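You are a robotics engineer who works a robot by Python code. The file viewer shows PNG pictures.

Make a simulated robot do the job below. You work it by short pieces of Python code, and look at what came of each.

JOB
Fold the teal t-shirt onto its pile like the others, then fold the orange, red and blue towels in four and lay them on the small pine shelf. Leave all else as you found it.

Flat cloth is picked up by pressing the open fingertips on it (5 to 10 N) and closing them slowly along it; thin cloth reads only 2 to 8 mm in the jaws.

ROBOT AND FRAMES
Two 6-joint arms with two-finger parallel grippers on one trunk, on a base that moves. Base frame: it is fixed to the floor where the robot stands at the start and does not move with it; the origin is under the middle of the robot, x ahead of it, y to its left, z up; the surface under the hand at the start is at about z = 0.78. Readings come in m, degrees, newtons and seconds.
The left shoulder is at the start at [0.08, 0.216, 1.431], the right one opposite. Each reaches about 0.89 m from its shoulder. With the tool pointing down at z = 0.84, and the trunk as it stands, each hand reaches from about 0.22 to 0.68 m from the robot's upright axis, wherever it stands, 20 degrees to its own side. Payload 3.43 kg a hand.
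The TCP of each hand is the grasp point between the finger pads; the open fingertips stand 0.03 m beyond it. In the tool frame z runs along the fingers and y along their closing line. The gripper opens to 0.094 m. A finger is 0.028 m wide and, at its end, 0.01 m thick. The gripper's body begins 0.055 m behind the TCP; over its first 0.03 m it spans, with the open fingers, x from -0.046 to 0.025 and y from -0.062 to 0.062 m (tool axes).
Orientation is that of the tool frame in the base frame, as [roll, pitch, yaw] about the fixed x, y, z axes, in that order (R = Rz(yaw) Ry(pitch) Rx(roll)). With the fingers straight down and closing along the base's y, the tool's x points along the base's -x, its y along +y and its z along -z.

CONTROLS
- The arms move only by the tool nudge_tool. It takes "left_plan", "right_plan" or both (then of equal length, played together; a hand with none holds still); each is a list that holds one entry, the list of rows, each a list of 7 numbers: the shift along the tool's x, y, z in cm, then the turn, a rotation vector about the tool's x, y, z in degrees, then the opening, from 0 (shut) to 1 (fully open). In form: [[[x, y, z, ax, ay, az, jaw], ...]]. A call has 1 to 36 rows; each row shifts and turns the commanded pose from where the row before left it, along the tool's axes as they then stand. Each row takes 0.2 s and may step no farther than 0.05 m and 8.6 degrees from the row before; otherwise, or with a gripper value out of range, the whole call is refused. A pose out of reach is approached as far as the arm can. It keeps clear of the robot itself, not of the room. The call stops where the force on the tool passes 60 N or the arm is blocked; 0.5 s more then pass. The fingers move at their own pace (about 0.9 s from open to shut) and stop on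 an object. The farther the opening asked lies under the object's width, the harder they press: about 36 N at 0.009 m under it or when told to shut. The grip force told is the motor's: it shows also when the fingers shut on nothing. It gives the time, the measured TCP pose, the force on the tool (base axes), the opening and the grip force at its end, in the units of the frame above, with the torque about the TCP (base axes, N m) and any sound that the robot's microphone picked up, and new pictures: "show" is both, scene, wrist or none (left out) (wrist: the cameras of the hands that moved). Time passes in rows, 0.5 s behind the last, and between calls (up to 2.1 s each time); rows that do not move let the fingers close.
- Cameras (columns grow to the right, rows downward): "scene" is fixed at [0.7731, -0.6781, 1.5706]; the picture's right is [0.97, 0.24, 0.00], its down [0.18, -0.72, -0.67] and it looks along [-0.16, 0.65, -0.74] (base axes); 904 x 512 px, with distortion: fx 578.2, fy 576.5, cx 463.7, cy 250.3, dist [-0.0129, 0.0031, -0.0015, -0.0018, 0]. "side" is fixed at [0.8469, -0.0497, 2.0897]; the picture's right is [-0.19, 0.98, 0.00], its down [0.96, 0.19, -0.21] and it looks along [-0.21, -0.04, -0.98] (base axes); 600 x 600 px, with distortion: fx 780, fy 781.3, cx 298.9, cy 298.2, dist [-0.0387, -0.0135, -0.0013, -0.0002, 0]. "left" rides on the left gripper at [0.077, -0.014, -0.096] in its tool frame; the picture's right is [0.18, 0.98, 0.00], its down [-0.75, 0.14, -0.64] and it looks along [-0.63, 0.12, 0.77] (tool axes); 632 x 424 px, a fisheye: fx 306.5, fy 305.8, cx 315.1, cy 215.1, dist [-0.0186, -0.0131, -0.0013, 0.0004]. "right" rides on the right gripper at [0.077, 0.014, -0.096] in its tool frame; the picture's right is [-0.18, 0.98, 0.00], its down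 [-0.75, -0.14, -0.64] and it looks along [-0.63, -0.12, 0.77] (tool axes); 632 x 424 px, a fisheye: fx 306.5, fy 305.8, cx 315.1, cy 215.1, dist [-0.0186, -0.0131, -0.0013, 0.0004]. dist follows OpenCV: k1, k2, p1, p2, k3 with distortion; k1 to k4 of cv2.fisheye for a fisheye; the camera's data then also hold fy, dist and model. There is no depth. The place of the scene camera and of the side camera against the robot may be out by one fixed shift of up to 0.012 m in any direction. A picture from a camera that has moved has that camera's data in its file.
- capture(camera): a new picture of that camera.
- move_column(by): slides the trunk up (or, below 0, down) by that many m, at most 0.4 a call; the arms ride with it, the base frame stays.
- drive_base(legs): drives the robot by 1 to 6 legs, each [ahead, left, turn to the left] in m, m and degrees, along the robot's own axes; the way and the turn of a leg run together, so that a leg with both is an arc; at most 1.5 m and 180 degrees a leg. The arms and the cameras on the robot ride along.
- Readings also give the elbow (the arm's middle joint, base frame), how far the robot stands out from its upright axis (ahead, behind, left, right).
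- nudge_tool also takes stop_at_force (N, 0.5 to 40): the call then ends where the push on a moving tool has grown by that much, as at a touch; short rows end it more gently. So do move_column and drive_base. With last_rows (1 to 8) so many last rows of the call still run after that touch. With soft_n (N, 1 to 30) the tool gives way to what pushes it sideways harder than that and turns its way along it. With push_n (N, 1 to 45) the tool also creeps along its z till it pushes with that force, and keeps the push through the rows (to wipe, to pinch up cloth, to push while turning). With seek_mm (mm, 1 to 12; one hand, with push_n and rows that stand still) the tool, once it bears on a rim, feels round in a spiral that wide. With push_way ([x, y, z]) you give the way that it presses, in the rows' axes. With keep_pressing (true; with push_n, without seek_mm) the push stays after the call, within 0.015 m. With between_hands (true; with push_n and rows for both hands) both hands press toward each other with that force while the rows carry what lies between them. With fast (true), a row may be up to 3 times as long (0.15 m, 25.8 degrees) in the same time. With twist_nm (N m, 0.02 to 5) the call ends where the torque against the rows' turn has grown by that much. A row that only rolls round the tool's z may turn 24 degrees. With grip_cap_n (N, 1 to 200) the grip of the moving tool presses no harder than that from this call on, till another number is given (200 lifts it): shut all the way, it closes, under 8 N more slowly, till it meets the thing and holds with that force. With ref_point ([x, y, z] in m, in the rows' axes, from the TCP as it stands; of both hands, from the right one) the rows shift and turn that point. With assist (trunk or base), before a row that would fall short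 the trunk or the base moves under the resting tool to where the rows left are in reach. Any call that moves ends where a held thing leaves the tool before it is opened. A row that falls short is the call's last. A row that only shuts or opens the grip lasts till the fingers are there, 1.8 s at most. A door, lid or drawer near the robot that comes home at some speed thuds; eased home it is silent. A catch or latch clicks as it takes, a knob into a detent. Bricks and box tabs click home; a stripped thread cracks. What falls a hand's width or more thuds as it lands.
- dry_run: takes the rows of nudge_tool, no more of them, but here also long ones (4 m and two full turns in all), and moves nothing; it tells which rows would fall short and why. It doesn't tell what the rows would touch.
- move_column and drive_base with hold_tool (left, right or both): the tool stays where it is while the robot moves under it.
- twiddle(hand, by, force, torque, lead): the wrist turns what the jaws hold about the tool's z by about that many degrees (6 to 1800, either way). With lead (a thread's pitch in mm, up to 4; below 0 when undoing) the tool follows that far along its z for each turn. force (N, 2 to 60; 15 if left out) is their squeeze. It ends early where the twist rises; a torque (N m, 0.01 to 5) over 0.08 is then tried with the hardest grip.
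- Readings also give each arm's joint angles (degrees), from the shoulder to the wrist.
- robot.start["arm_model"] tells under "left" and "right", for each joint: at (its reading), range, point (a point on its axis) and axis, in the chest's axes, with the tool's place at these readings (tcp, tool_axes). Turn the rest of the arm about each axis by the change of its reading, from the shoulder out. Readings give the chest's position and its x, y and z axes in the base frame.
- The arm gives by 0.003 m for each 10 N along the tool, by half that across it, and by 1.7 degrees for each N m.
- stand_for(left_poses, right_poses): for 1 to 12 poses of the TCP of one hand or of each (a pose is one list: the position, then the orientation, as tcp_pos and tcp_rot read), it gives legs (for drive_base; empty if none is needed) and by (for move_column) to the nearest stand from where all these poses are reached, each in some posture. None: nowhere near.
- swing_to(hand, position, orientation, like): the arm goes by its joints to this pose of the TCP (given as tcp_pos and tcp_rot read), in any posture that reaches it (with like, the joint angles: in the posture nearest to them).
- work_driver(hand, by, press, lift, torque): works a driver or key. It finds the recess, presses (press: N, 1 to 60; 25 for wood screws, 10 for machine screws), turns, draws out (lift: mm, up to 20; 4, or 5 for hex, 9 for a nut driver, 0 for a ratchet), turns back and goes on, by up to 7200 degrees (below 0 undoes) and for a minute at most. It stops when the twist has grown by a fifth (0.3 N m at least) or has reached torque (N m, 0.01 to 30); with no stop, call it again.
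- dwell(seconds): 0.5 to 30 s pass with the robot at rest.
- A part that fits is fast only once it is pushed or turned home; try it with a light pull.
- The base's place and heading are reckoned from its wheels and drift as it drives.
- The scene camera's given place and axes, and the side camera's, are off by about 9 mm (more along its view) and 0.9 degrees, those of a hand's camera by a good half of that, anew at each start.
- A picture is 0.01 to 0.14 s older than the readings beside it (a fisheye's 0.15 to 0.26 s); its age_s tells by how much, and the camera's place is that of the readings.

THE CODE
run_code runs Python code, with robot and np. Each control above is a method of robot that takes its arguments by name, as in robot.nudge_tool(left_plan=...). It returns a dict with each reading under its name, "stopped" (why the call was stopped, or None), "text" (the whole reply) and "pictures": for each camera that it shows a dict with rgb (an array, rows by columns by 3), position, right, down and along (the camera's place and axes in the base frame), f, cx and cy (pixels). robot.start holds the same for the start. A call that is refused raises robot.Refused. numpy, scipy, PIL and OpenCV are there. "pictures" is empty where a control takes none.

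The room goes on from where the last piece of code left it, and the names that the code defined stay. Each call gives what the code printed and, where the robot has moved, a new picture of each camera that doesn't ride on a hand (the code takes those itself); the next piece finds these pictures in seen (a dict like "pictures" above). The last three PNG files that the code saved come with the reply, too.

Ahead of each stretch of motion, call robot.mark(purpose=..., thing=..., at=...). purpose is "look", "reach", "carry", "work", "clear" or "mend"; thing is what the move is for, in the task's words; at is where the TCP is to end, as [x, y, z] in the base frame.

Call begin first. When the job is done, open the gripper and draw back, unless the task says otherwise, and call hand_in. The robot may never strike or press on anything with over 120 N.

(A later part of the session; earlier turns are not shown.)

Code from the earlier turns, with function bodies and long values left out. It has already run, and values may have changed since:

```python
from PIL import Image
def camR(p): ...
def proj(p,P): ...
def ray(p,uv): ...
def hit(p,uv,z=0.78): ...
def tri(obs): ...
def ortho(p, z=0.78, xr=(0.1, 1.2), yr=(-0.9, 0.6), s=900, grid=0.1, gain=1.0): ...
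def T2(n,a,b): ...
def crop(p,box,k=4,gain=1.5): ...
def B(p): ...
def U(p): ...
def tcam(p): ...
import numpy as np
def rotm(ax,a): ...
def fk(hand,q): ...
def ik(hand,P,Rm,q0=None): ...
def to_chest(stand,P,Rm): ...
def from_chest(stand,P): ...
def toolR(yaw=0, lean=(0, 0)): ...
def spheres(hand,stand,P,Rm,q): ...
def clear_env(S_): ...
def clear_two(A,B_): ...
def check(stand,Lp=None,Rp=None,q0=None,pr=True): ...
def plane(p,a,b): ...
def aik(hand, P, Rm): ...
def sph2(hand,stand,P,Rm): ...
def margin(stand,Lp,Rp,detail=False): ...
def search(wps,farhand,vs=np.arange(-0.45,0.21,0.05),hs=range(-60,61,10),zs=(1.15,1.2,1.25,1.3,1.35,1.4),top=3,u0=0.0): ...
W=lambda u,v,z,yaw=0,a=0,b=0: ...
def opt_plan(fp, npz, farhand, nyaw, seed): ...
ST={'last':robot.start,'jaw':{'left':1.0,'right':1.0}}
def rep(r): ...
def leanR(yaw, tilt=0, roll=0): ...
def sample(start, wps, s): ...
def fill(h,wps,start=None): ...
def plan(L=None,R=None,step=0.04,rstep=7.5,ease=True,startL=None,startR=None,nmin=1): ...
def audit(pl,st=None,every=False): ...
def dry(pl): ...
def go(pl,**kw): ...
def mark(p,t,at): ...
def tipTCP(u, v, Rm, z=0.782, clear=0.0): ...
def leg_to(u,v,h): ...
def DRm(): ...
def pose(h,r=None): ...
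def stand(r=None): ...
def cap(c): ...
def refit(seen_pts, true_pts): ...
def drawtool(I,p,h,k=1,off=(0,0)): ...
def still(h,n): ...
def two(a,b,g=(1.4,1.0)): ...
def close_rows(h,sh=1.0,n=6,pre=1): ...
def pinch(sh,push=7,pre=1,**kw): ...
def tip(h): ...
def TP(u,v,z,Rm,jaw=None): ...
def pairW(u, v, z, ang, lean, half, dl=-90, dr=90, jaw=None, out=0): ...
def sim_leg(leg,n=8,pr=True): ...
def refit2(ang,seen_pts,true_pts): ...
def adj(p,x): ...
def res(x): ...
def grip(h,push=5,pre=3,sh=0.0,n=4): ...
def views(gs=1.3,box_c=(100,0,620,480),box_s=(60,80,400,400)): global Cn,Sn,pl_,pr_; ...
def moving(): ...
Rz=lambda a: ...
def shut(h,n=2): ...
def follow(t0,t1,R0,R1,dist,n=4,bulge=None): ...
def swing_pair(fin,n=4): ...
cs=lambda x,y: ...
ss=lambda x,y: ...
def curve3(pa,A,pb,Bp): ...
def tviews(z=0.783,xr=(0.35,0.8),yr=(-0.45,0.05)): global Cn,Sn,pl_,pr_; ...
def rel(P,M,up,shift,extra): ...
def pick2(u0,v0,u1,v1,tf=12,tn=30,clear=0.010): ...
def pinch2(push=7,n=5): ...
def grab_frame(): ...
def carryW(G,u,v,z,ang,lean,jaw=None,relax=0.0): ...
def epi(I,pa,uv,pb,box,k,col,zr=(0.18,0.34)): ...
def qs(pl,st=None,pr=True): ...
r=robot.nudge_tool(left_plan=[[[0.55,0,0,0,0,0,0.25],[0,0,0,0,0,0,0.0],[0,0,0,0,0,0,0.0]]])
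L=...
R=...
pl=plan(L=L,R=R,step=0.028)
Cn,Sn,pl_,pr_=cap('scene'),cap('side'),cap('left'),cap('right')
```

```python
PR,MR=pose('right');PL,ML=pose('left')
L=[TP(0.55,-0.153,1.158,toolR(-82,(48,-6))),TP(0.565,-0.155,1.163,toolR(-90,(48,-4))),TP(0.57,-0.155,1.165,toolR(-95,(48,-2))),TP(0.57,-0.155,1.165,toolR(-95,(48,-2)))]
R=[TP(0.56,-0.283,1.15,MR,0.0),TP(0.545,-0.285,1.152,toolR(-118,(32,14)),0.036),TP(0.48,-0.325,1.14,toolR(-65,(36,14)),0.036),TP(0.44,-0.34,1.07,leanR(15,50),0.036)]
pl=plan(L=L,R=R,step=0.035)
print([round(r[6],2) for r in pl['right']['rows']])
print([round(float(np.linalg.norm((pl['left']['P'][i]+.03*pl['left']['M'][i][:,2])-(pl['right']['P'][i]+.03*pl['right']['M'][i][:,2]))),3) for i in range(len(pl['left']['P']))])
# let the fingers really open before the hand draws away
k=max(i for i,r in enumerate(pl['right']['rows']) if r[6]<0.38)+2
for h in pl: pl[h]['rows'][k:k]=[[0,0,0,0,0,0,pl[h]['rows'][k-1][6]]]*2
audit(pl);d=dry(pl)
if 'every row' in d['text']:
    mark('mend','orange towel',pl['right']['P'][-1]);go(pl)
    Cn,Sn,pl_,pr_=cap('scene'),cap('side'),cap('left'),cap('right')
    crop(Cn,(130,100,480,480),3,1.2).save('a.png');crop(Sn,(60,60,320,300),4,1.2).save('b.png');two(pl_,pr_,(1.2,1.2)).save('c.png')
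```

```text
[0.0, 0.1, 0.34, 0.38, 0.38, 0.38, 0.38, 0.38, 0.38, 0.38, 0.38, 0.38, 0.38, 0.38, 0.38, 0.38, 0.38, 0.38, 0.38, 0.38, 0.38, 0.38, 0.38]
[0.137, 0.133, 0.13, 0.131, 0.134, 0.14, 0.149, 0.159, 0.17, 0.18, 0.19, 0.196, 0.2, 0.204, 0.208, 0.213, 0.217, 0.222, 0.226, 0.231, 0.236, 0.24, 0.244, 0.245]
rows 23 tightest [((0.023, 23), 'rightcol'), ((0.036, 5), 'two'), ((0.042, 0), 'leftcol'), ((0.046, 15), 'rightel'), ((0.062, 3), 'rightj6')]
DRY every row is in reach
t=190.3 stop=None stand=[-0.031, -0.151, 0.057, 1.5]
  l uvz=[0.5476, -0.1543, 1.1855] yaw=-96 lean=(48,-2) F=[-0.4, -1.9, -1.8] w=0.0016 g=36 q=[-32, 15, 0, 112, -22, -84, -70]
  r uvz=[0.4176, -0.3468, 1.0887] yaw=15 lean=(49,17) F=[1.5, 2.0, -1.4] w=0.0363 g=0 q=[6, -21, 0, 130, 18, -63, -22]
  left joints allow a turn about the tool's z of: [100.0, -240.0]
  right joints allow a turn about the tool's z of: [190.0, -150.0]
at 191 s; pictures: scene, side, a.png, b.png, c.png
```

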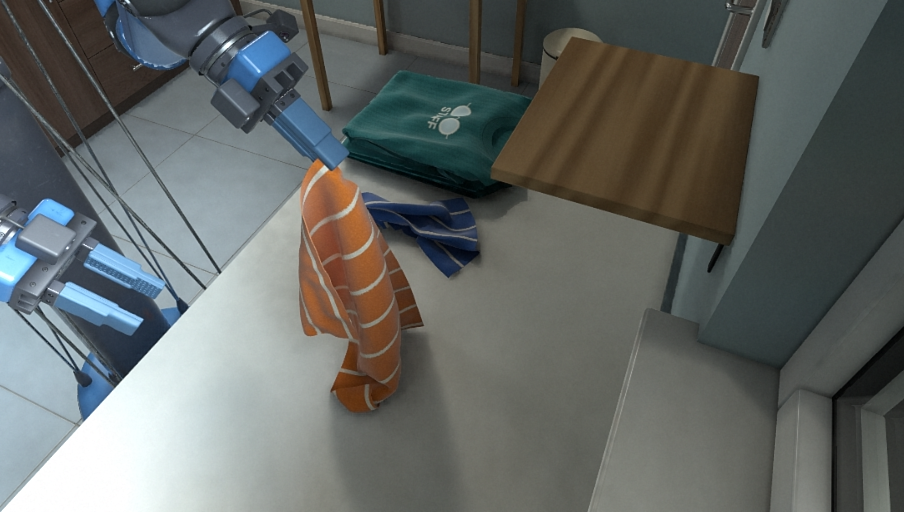

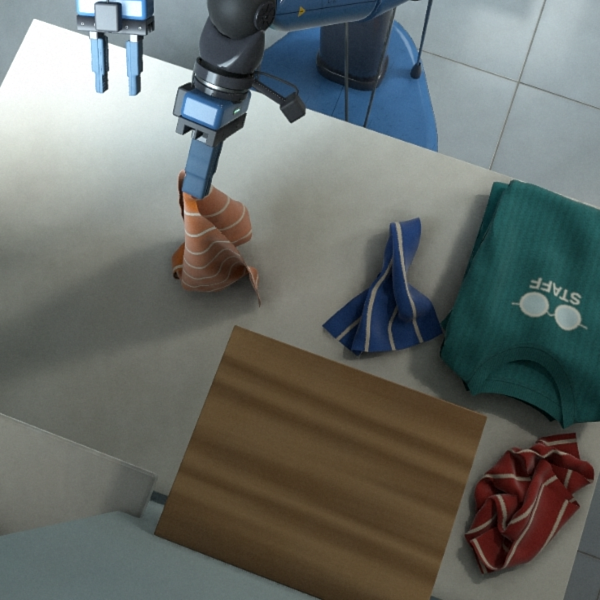

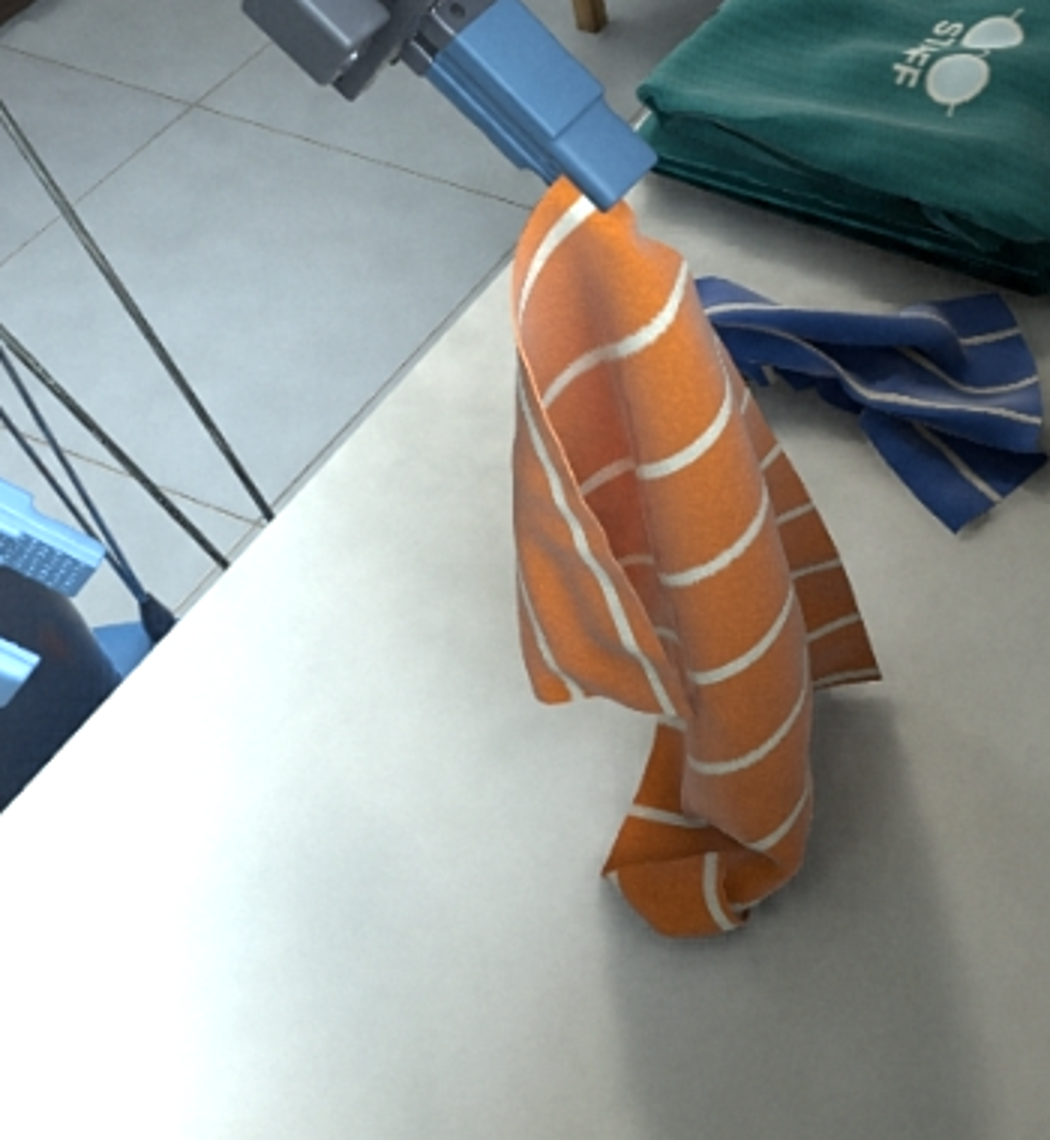

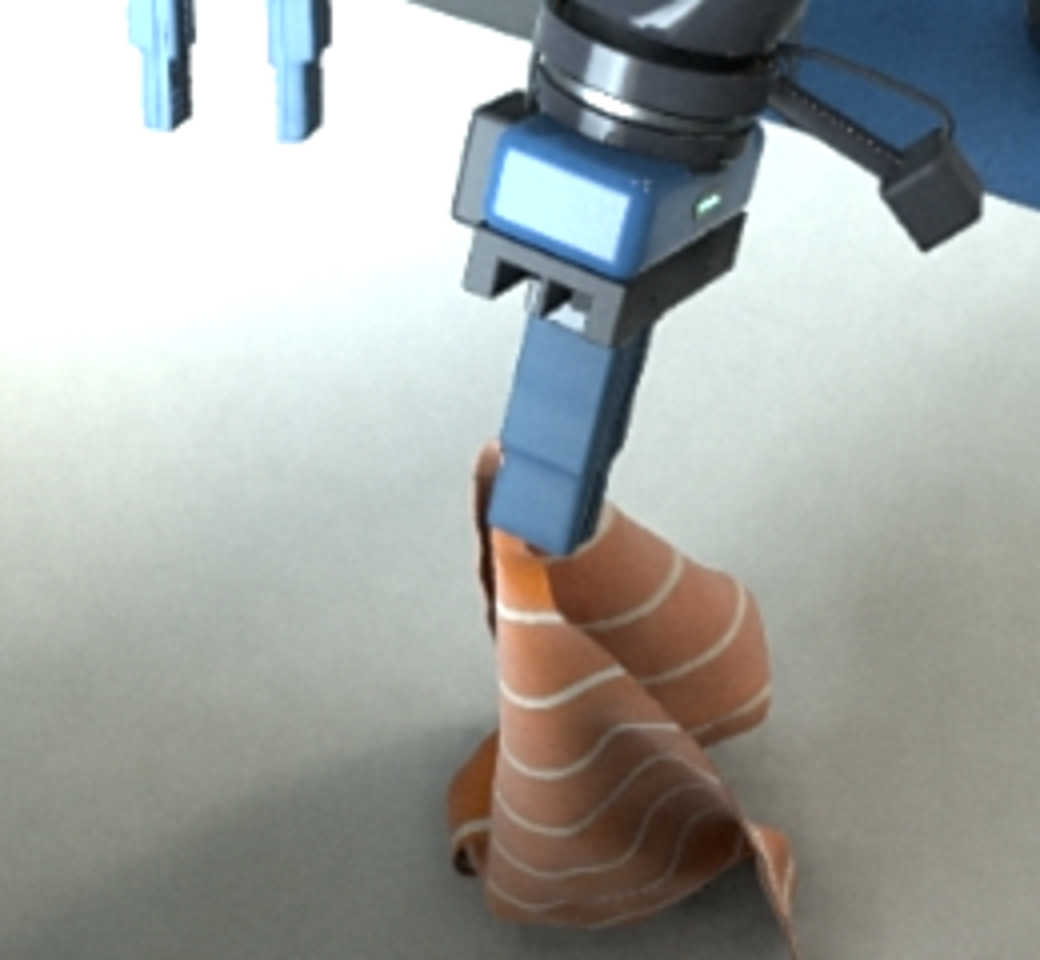

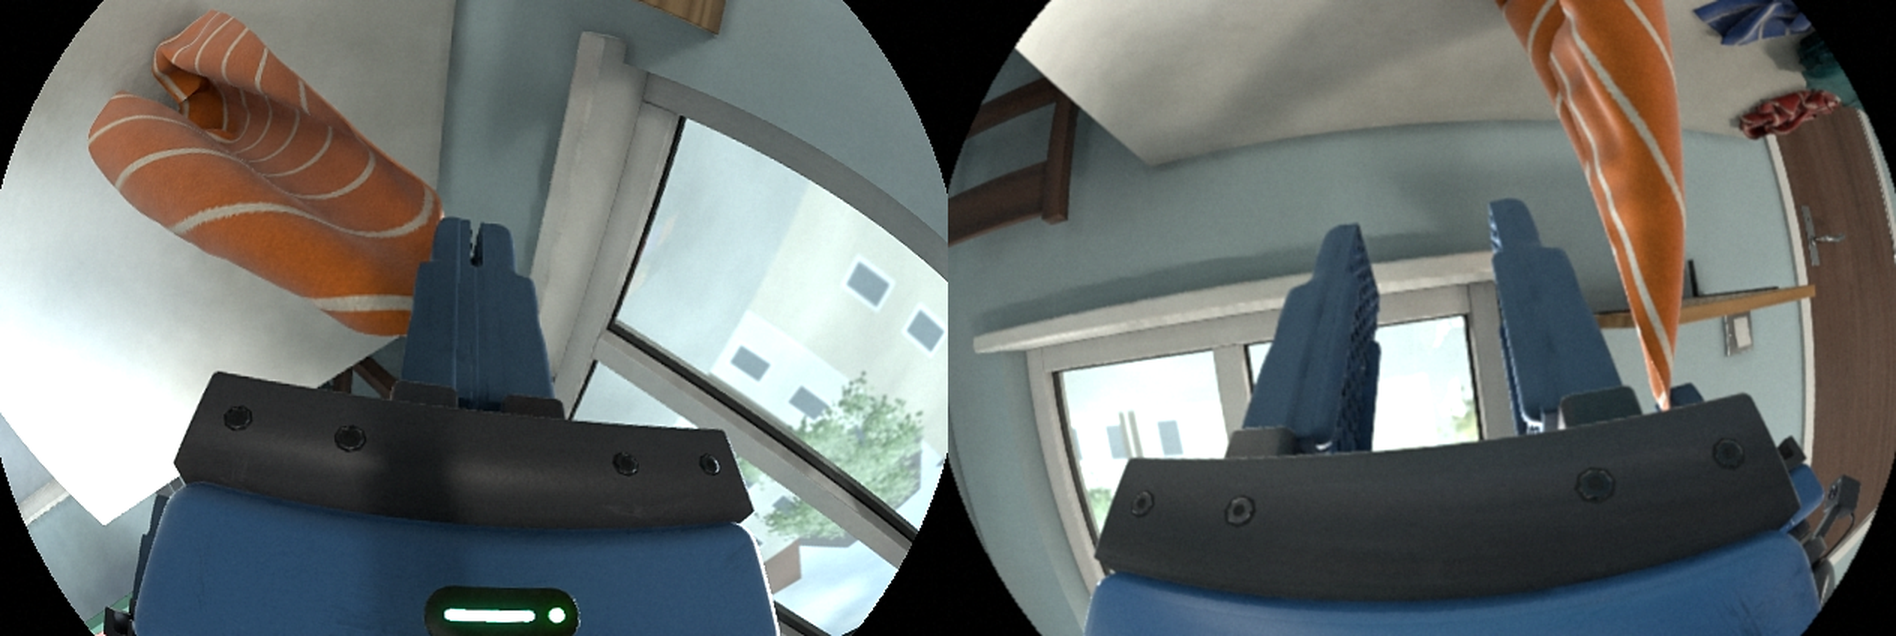

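```python
Cn,Sn,pl_,pr_=cap('scene'),cap('side'),cap('left'),cap('right')
crop(Cn,(280,230,430,420),7,1.2).save('a.png');crop(pr_,(330,0,530,200),6,1.3).save('b.png');crop(pl_,(40,0,300,230),5,1.4).save('c.png')
```

```text
at 192 s; pictures: a.png, b.png, c.png
```

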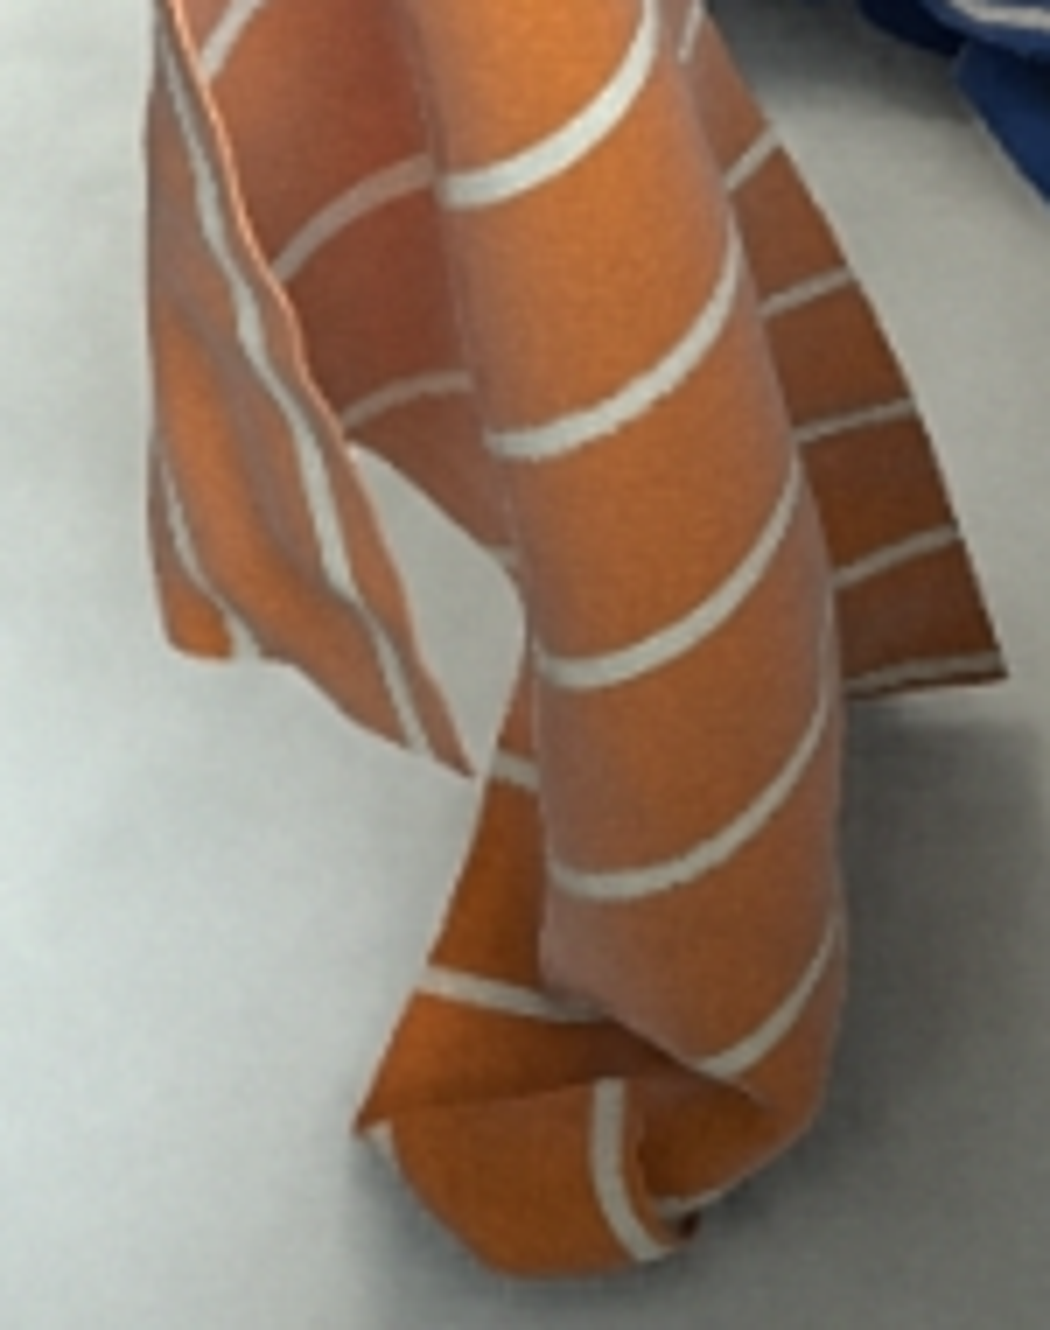

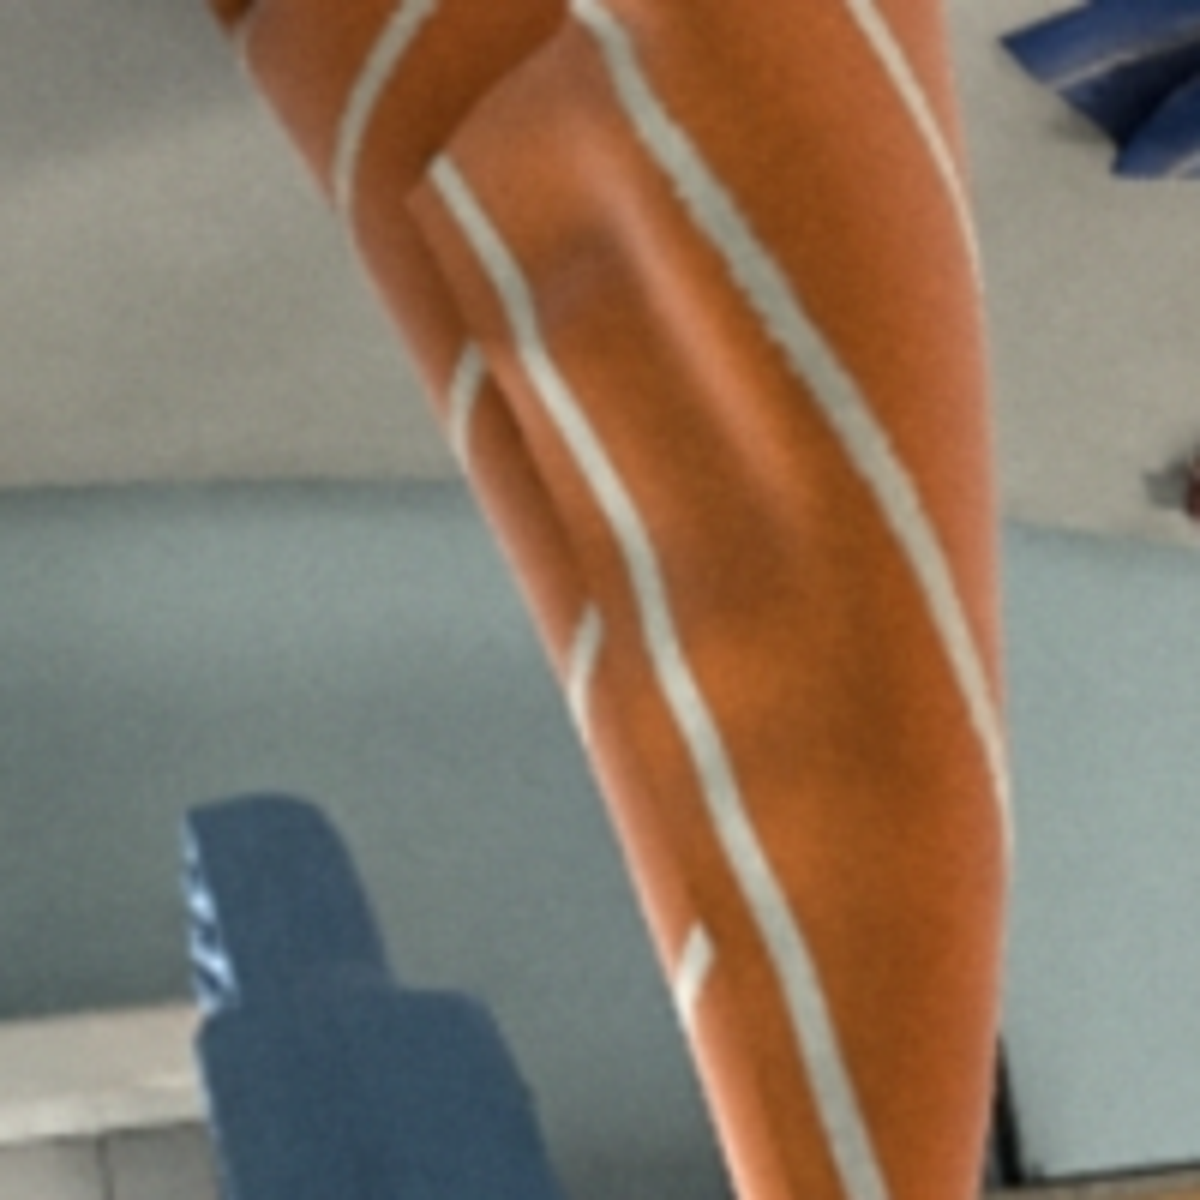

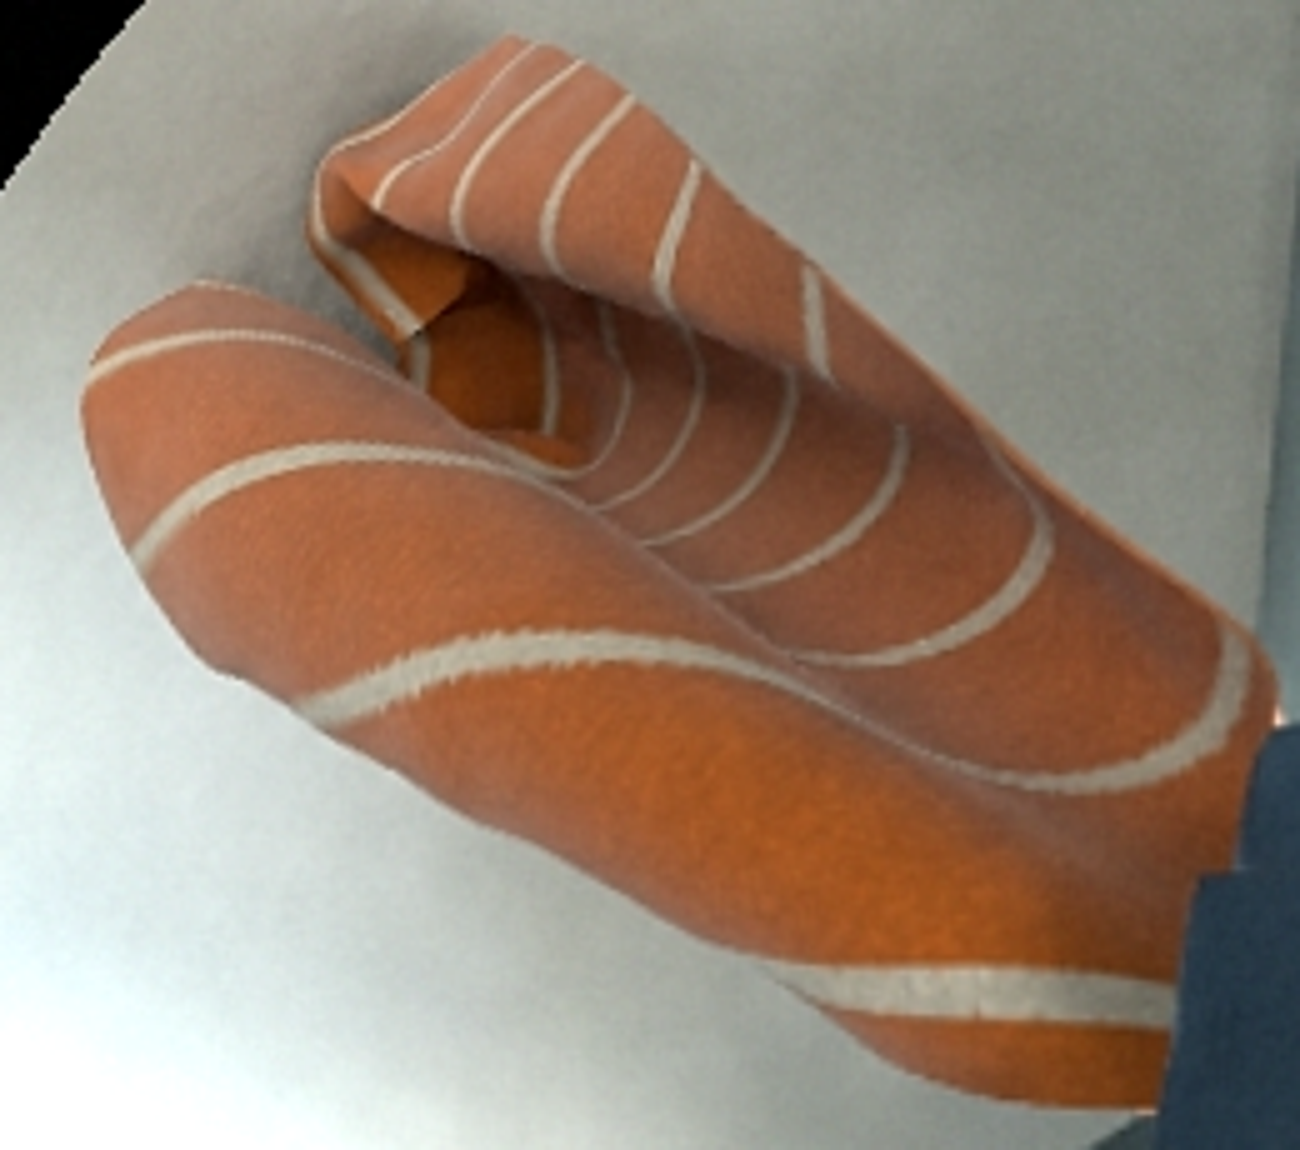

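```python
ims=[];imr=[]
for i in range(8):
    Cn=cap('scene');pr_=cap('right');ims.append(np.array(crop(Cn,(290,270,380,370),4,1.2)));imr.append(np.array(crop(pr_,(360,0,460,100),4,1.3)))
Image.fromarray(np.vstack([np.hstack(ims[:4]),np.hstack(ims[4:])])).save('a.png')
Image.fromarray(np.vstack([np.hstack(imr[:4]),np.hstack(imr[4:])])).save('b.png')
```

```text
at 192 s; pictures: a.png, b.png
```

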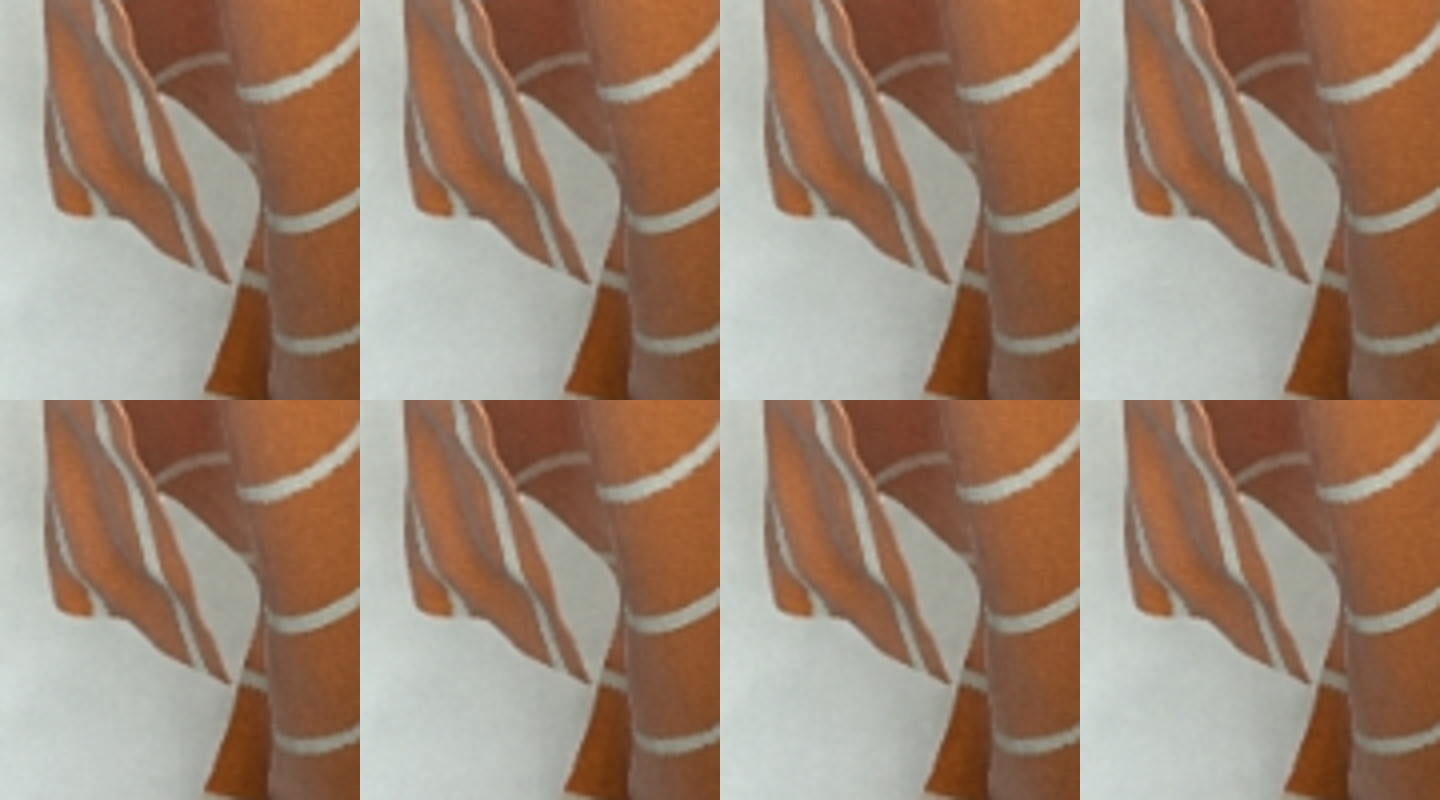

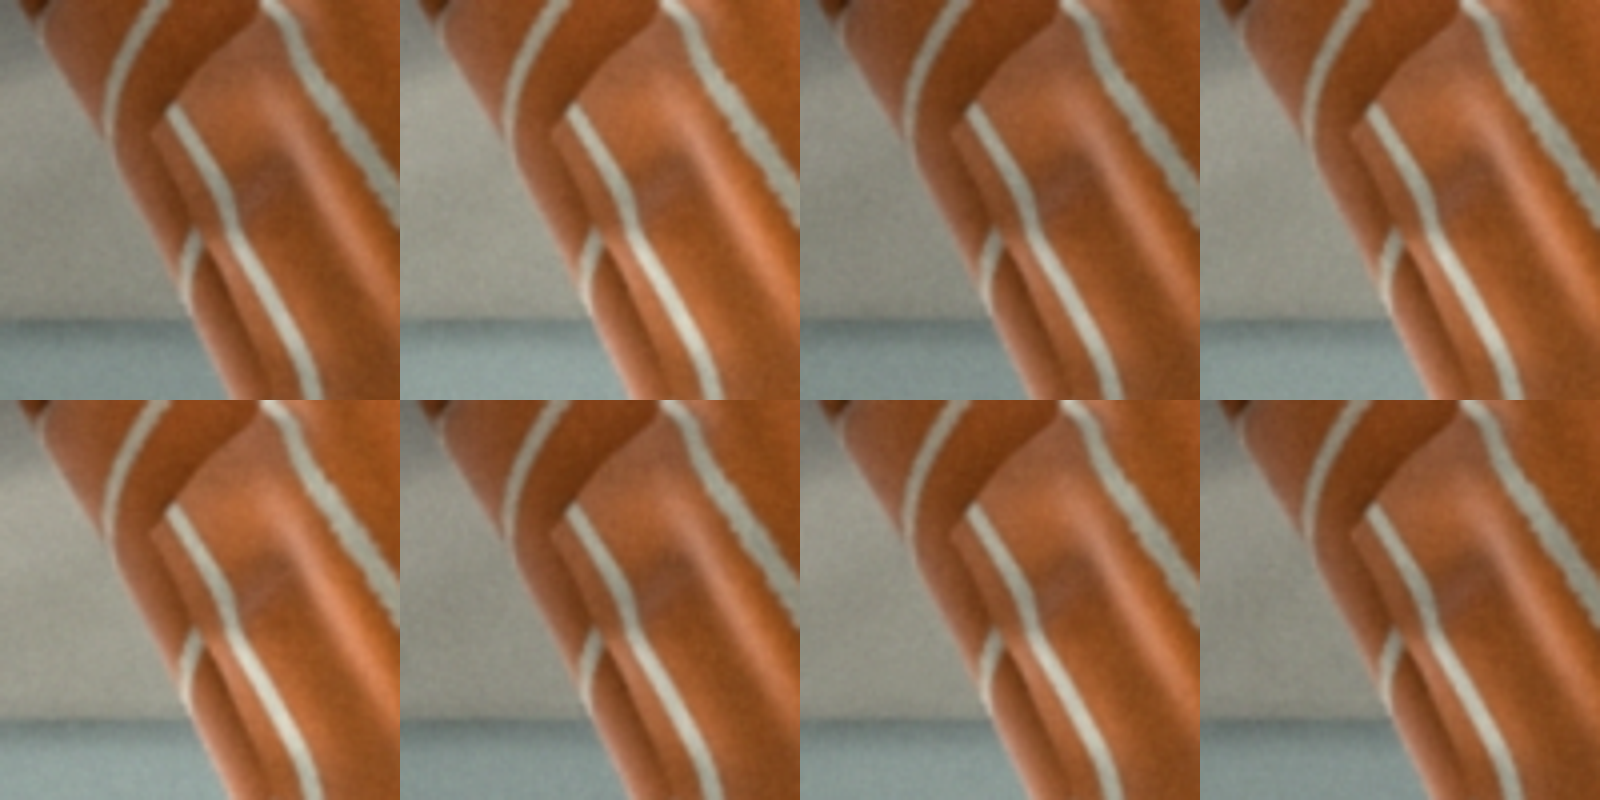

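```python
for n,a,b in (('corner',(347.3,340.6),(397.6,33.5)),('s1',(339.7,336.8),(403,26.3)),('s2',(315,323.3),(426.3,0.3)),('s1 kink',(328,314),(417,55))):
    X,e=tri([(Cn,a),(pr_,b)]);print(n,X.round(4),np.round(e,4))
# the front lobe's left rim
for a in [(350.5,293.5),(356,325),(357.5,355)]:
    print([hit(Cn,a,z).round(3).tolist() for z in (1.0,0.95,0.9,0.85)])
print(curve3(Cn,[(329,293),(336,312),(322,277),(310,250)],pr_,[(397.6,33.5),(409,58),(420,82),(430,104),(444,148),(456,195)]).round(3))
```

```text
corner [ 0.5641 -0.2029  0.8971] [0.0015 0.0015]
s1 [ 0.5507 -0.2009  0.8953] [0.0014 0.0014]
s2 [ 0.5042 -0.1917  0.8896] [0.0019 0.0019]
s1 kink [ 0.5408 -0.2006  0.941 ] [0.0004 0.0004]
[[0.581, -0.196, 1.0], [0.555, -0.165, 0.95], [0.529, -0.135, 0.9], [0.503, -0.104, 0.85]]
[[0.611, -0.234, 1.0], [0.587, -0.207, 0.95], [0.564, -0.179, 0.9], [0.54, -0.152, 0.85]]
[[0.633, -0.268, 1.0], [0.612, -0.244, 0.95], [0.59, -0.22, 0.9], [0.568, -0.196, 0.85]]
[[ 0.549 -0.197  0.986]
 [ 0.555 -0.2    0.952]
 [ 0.545 -0.197  1.015]
 [ 0.538 -0.197  1.061]]
at 192 s; pictures: none, as the robot has not moved
```

```python
PL,ML=pose('left')
L=[TP(0.572,-0.155,1.175,Rz(-39)@ML),TP(0.575,-0.155,1.185,Rz(-78)@ML)]
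R=[TP(0.44,-0.32,1.00,leanR(32,60),0.036),TP(0.455,-0.265,0.945,leanR(48,68),0.036)]
pl=plan(L=L,R=R,step=0.025,rstep=6.5)
q=qs(pl,pr=False);print(q['left'][-1].round(),q['right'][-1].round());audit(pl);d=dry(pl)
if 'every row' in d['text']:
    mark('mend','orange towel',pl['right']['P'][-1]);go(pl)
    Cn,Sn,pl_,pr_=cap('scene'),cap('side'),cap('left'),cap('right')
    crop(Cn,(130,100,480,480),3,1.2).save('a.png');crop(Sn,(60,60,320,340),4,1.2).save('b.png');two(pl_,pr_,(1.2,1.2)).save('c.png')
```

```text
[  -6.   30.   93.   47. -101. -149.    0.] [ 13. -11.  89.  72. -59. -92.   0.]
rows 14 tightest [((0.007, 7), 'rightcol'), ((0.042, 0), 'leftcol'), ((0.047, 14), 'leftj6'), ((0.064, 0), 'rightel')]
DRY every row is in reach
t=195.7 stop=None stand=[-0.031, -0.151, 0.057, 1.5]
  l uvz=[0.5709, -0.1331, 1.205] yaw=-174 lean=(11,-48) F=[-0.7, -2.4, 1.6] w=0.0016 g=36 q=[-6, 29, 0, 93, 47, -101, -149]
  r uvz=[0.4371, -0.2852, 0.9571] yaw=48 lean=(59,61) F=[-0.4, -1.7, -0.9] w=0.0363 g=0 q=[13, -11, 0, 89, 71, -59, -91]
  left joints allow a turn about the tool's z of: [20.0, -320.0]
  right joints allow a turn about the tool's z of: [260.0, -80.0]
at 196 s; pictures: scene, side, a.png, b.png, c.png
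```

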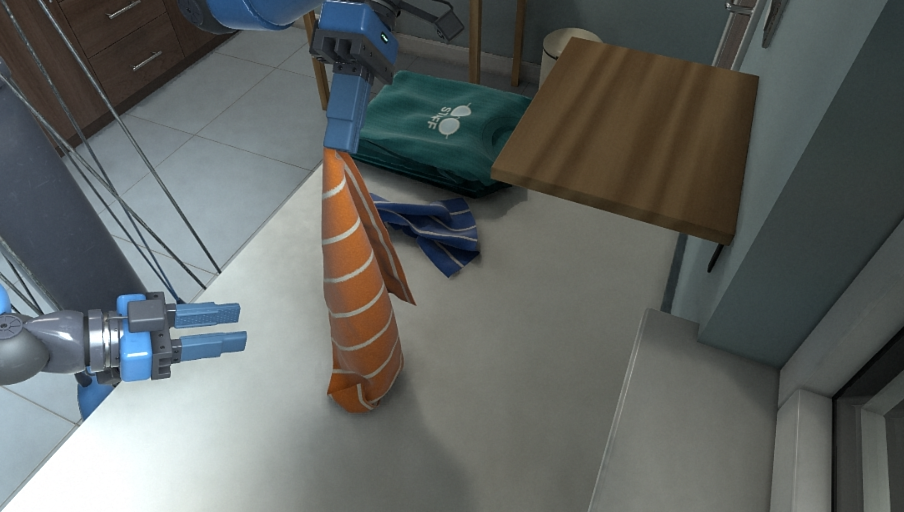

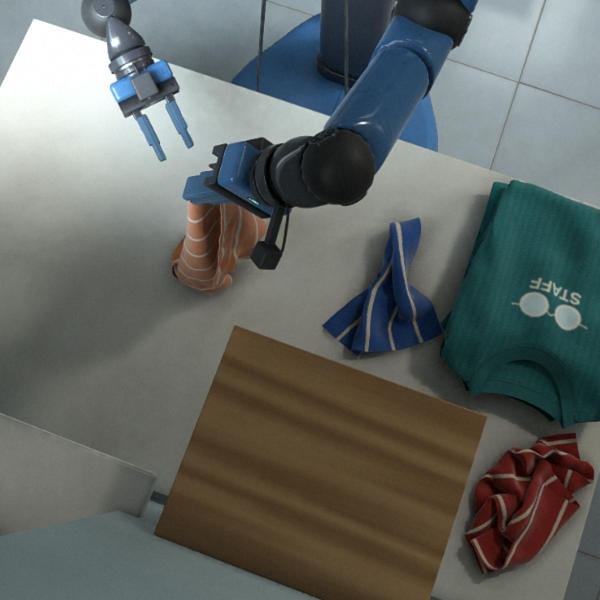

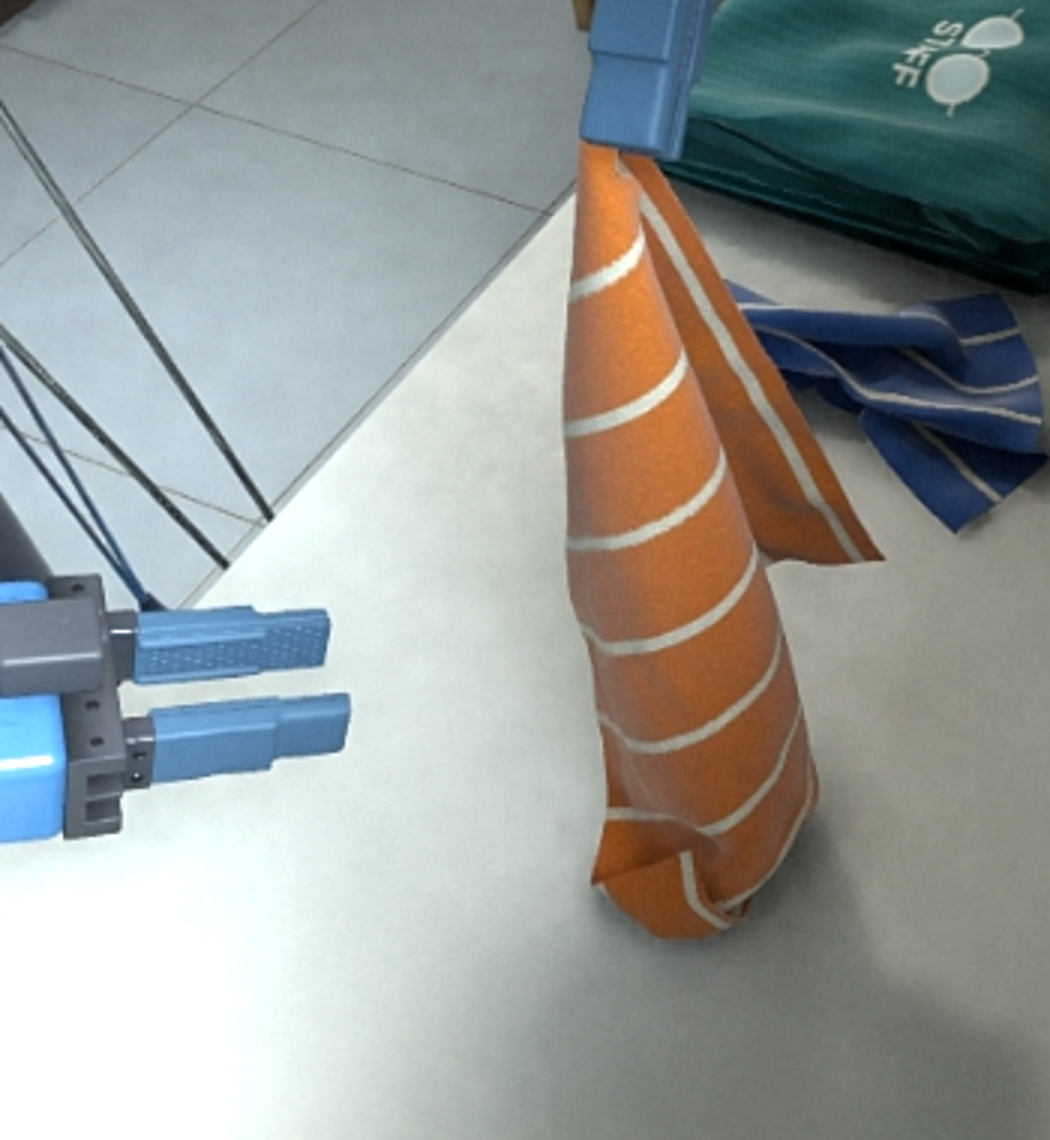

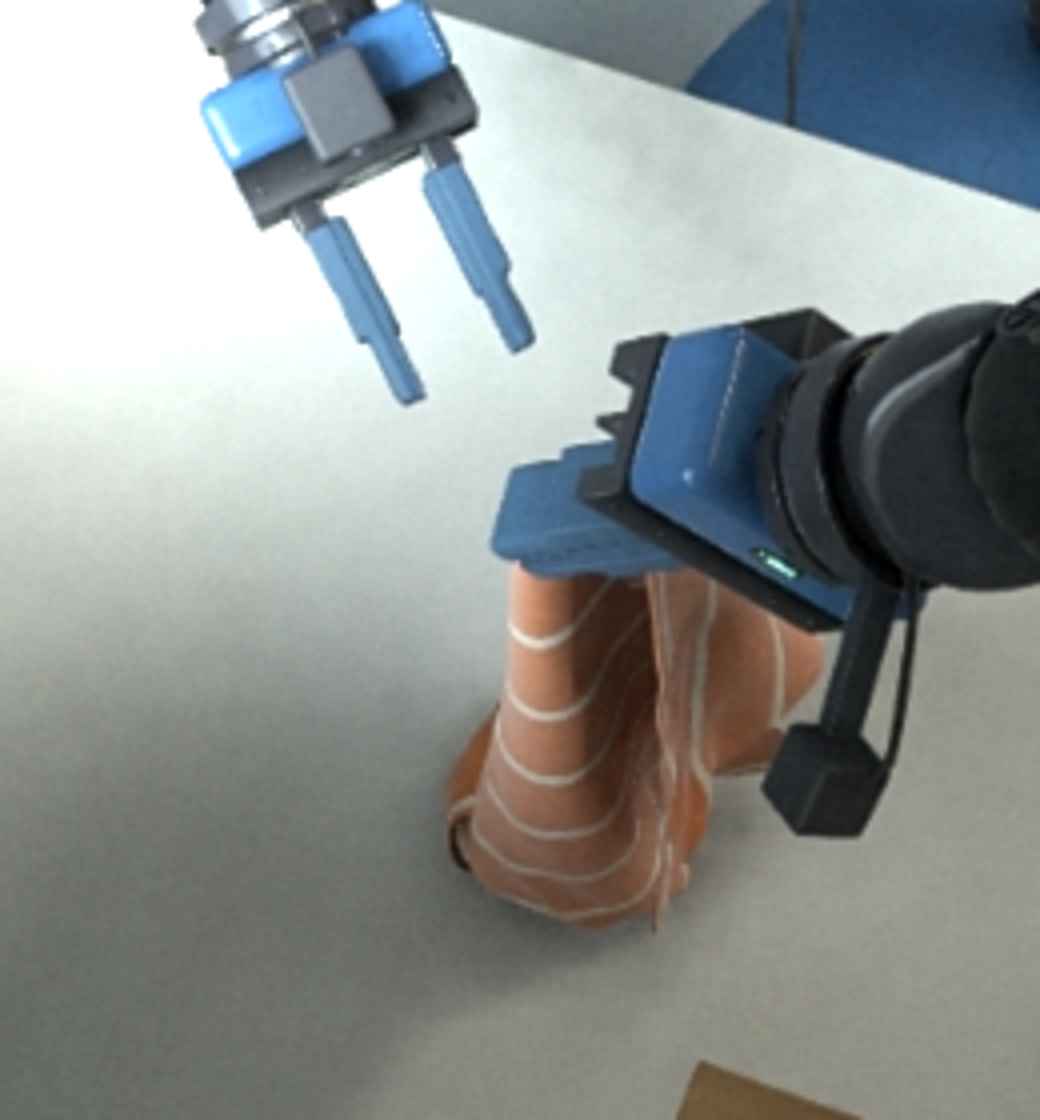

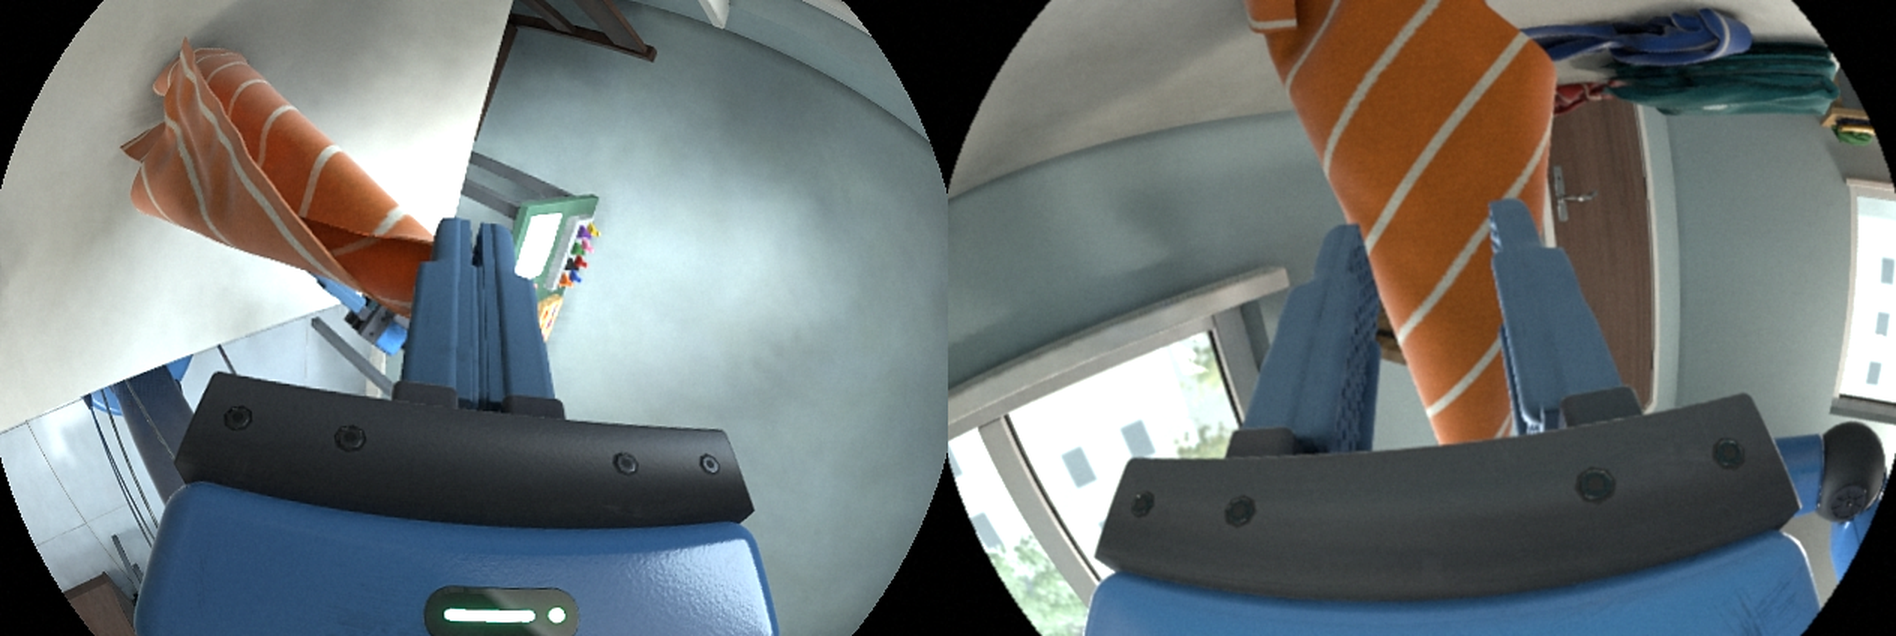

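```python
Cn,Sn,pl_,pr_=cap('scene'),cap('side'),cap('left'),cap('right')
crop(Cn,(280,120,470,430),4,1.2).save('a.png');crop(Sn,(140,160,300,320),7,1.3).save('b.png');crop(pl_,(50,0,330,230),5,1.4).save('c.png')
```

```text
at 198 s; pictures: a.png, b.png, c.png
```

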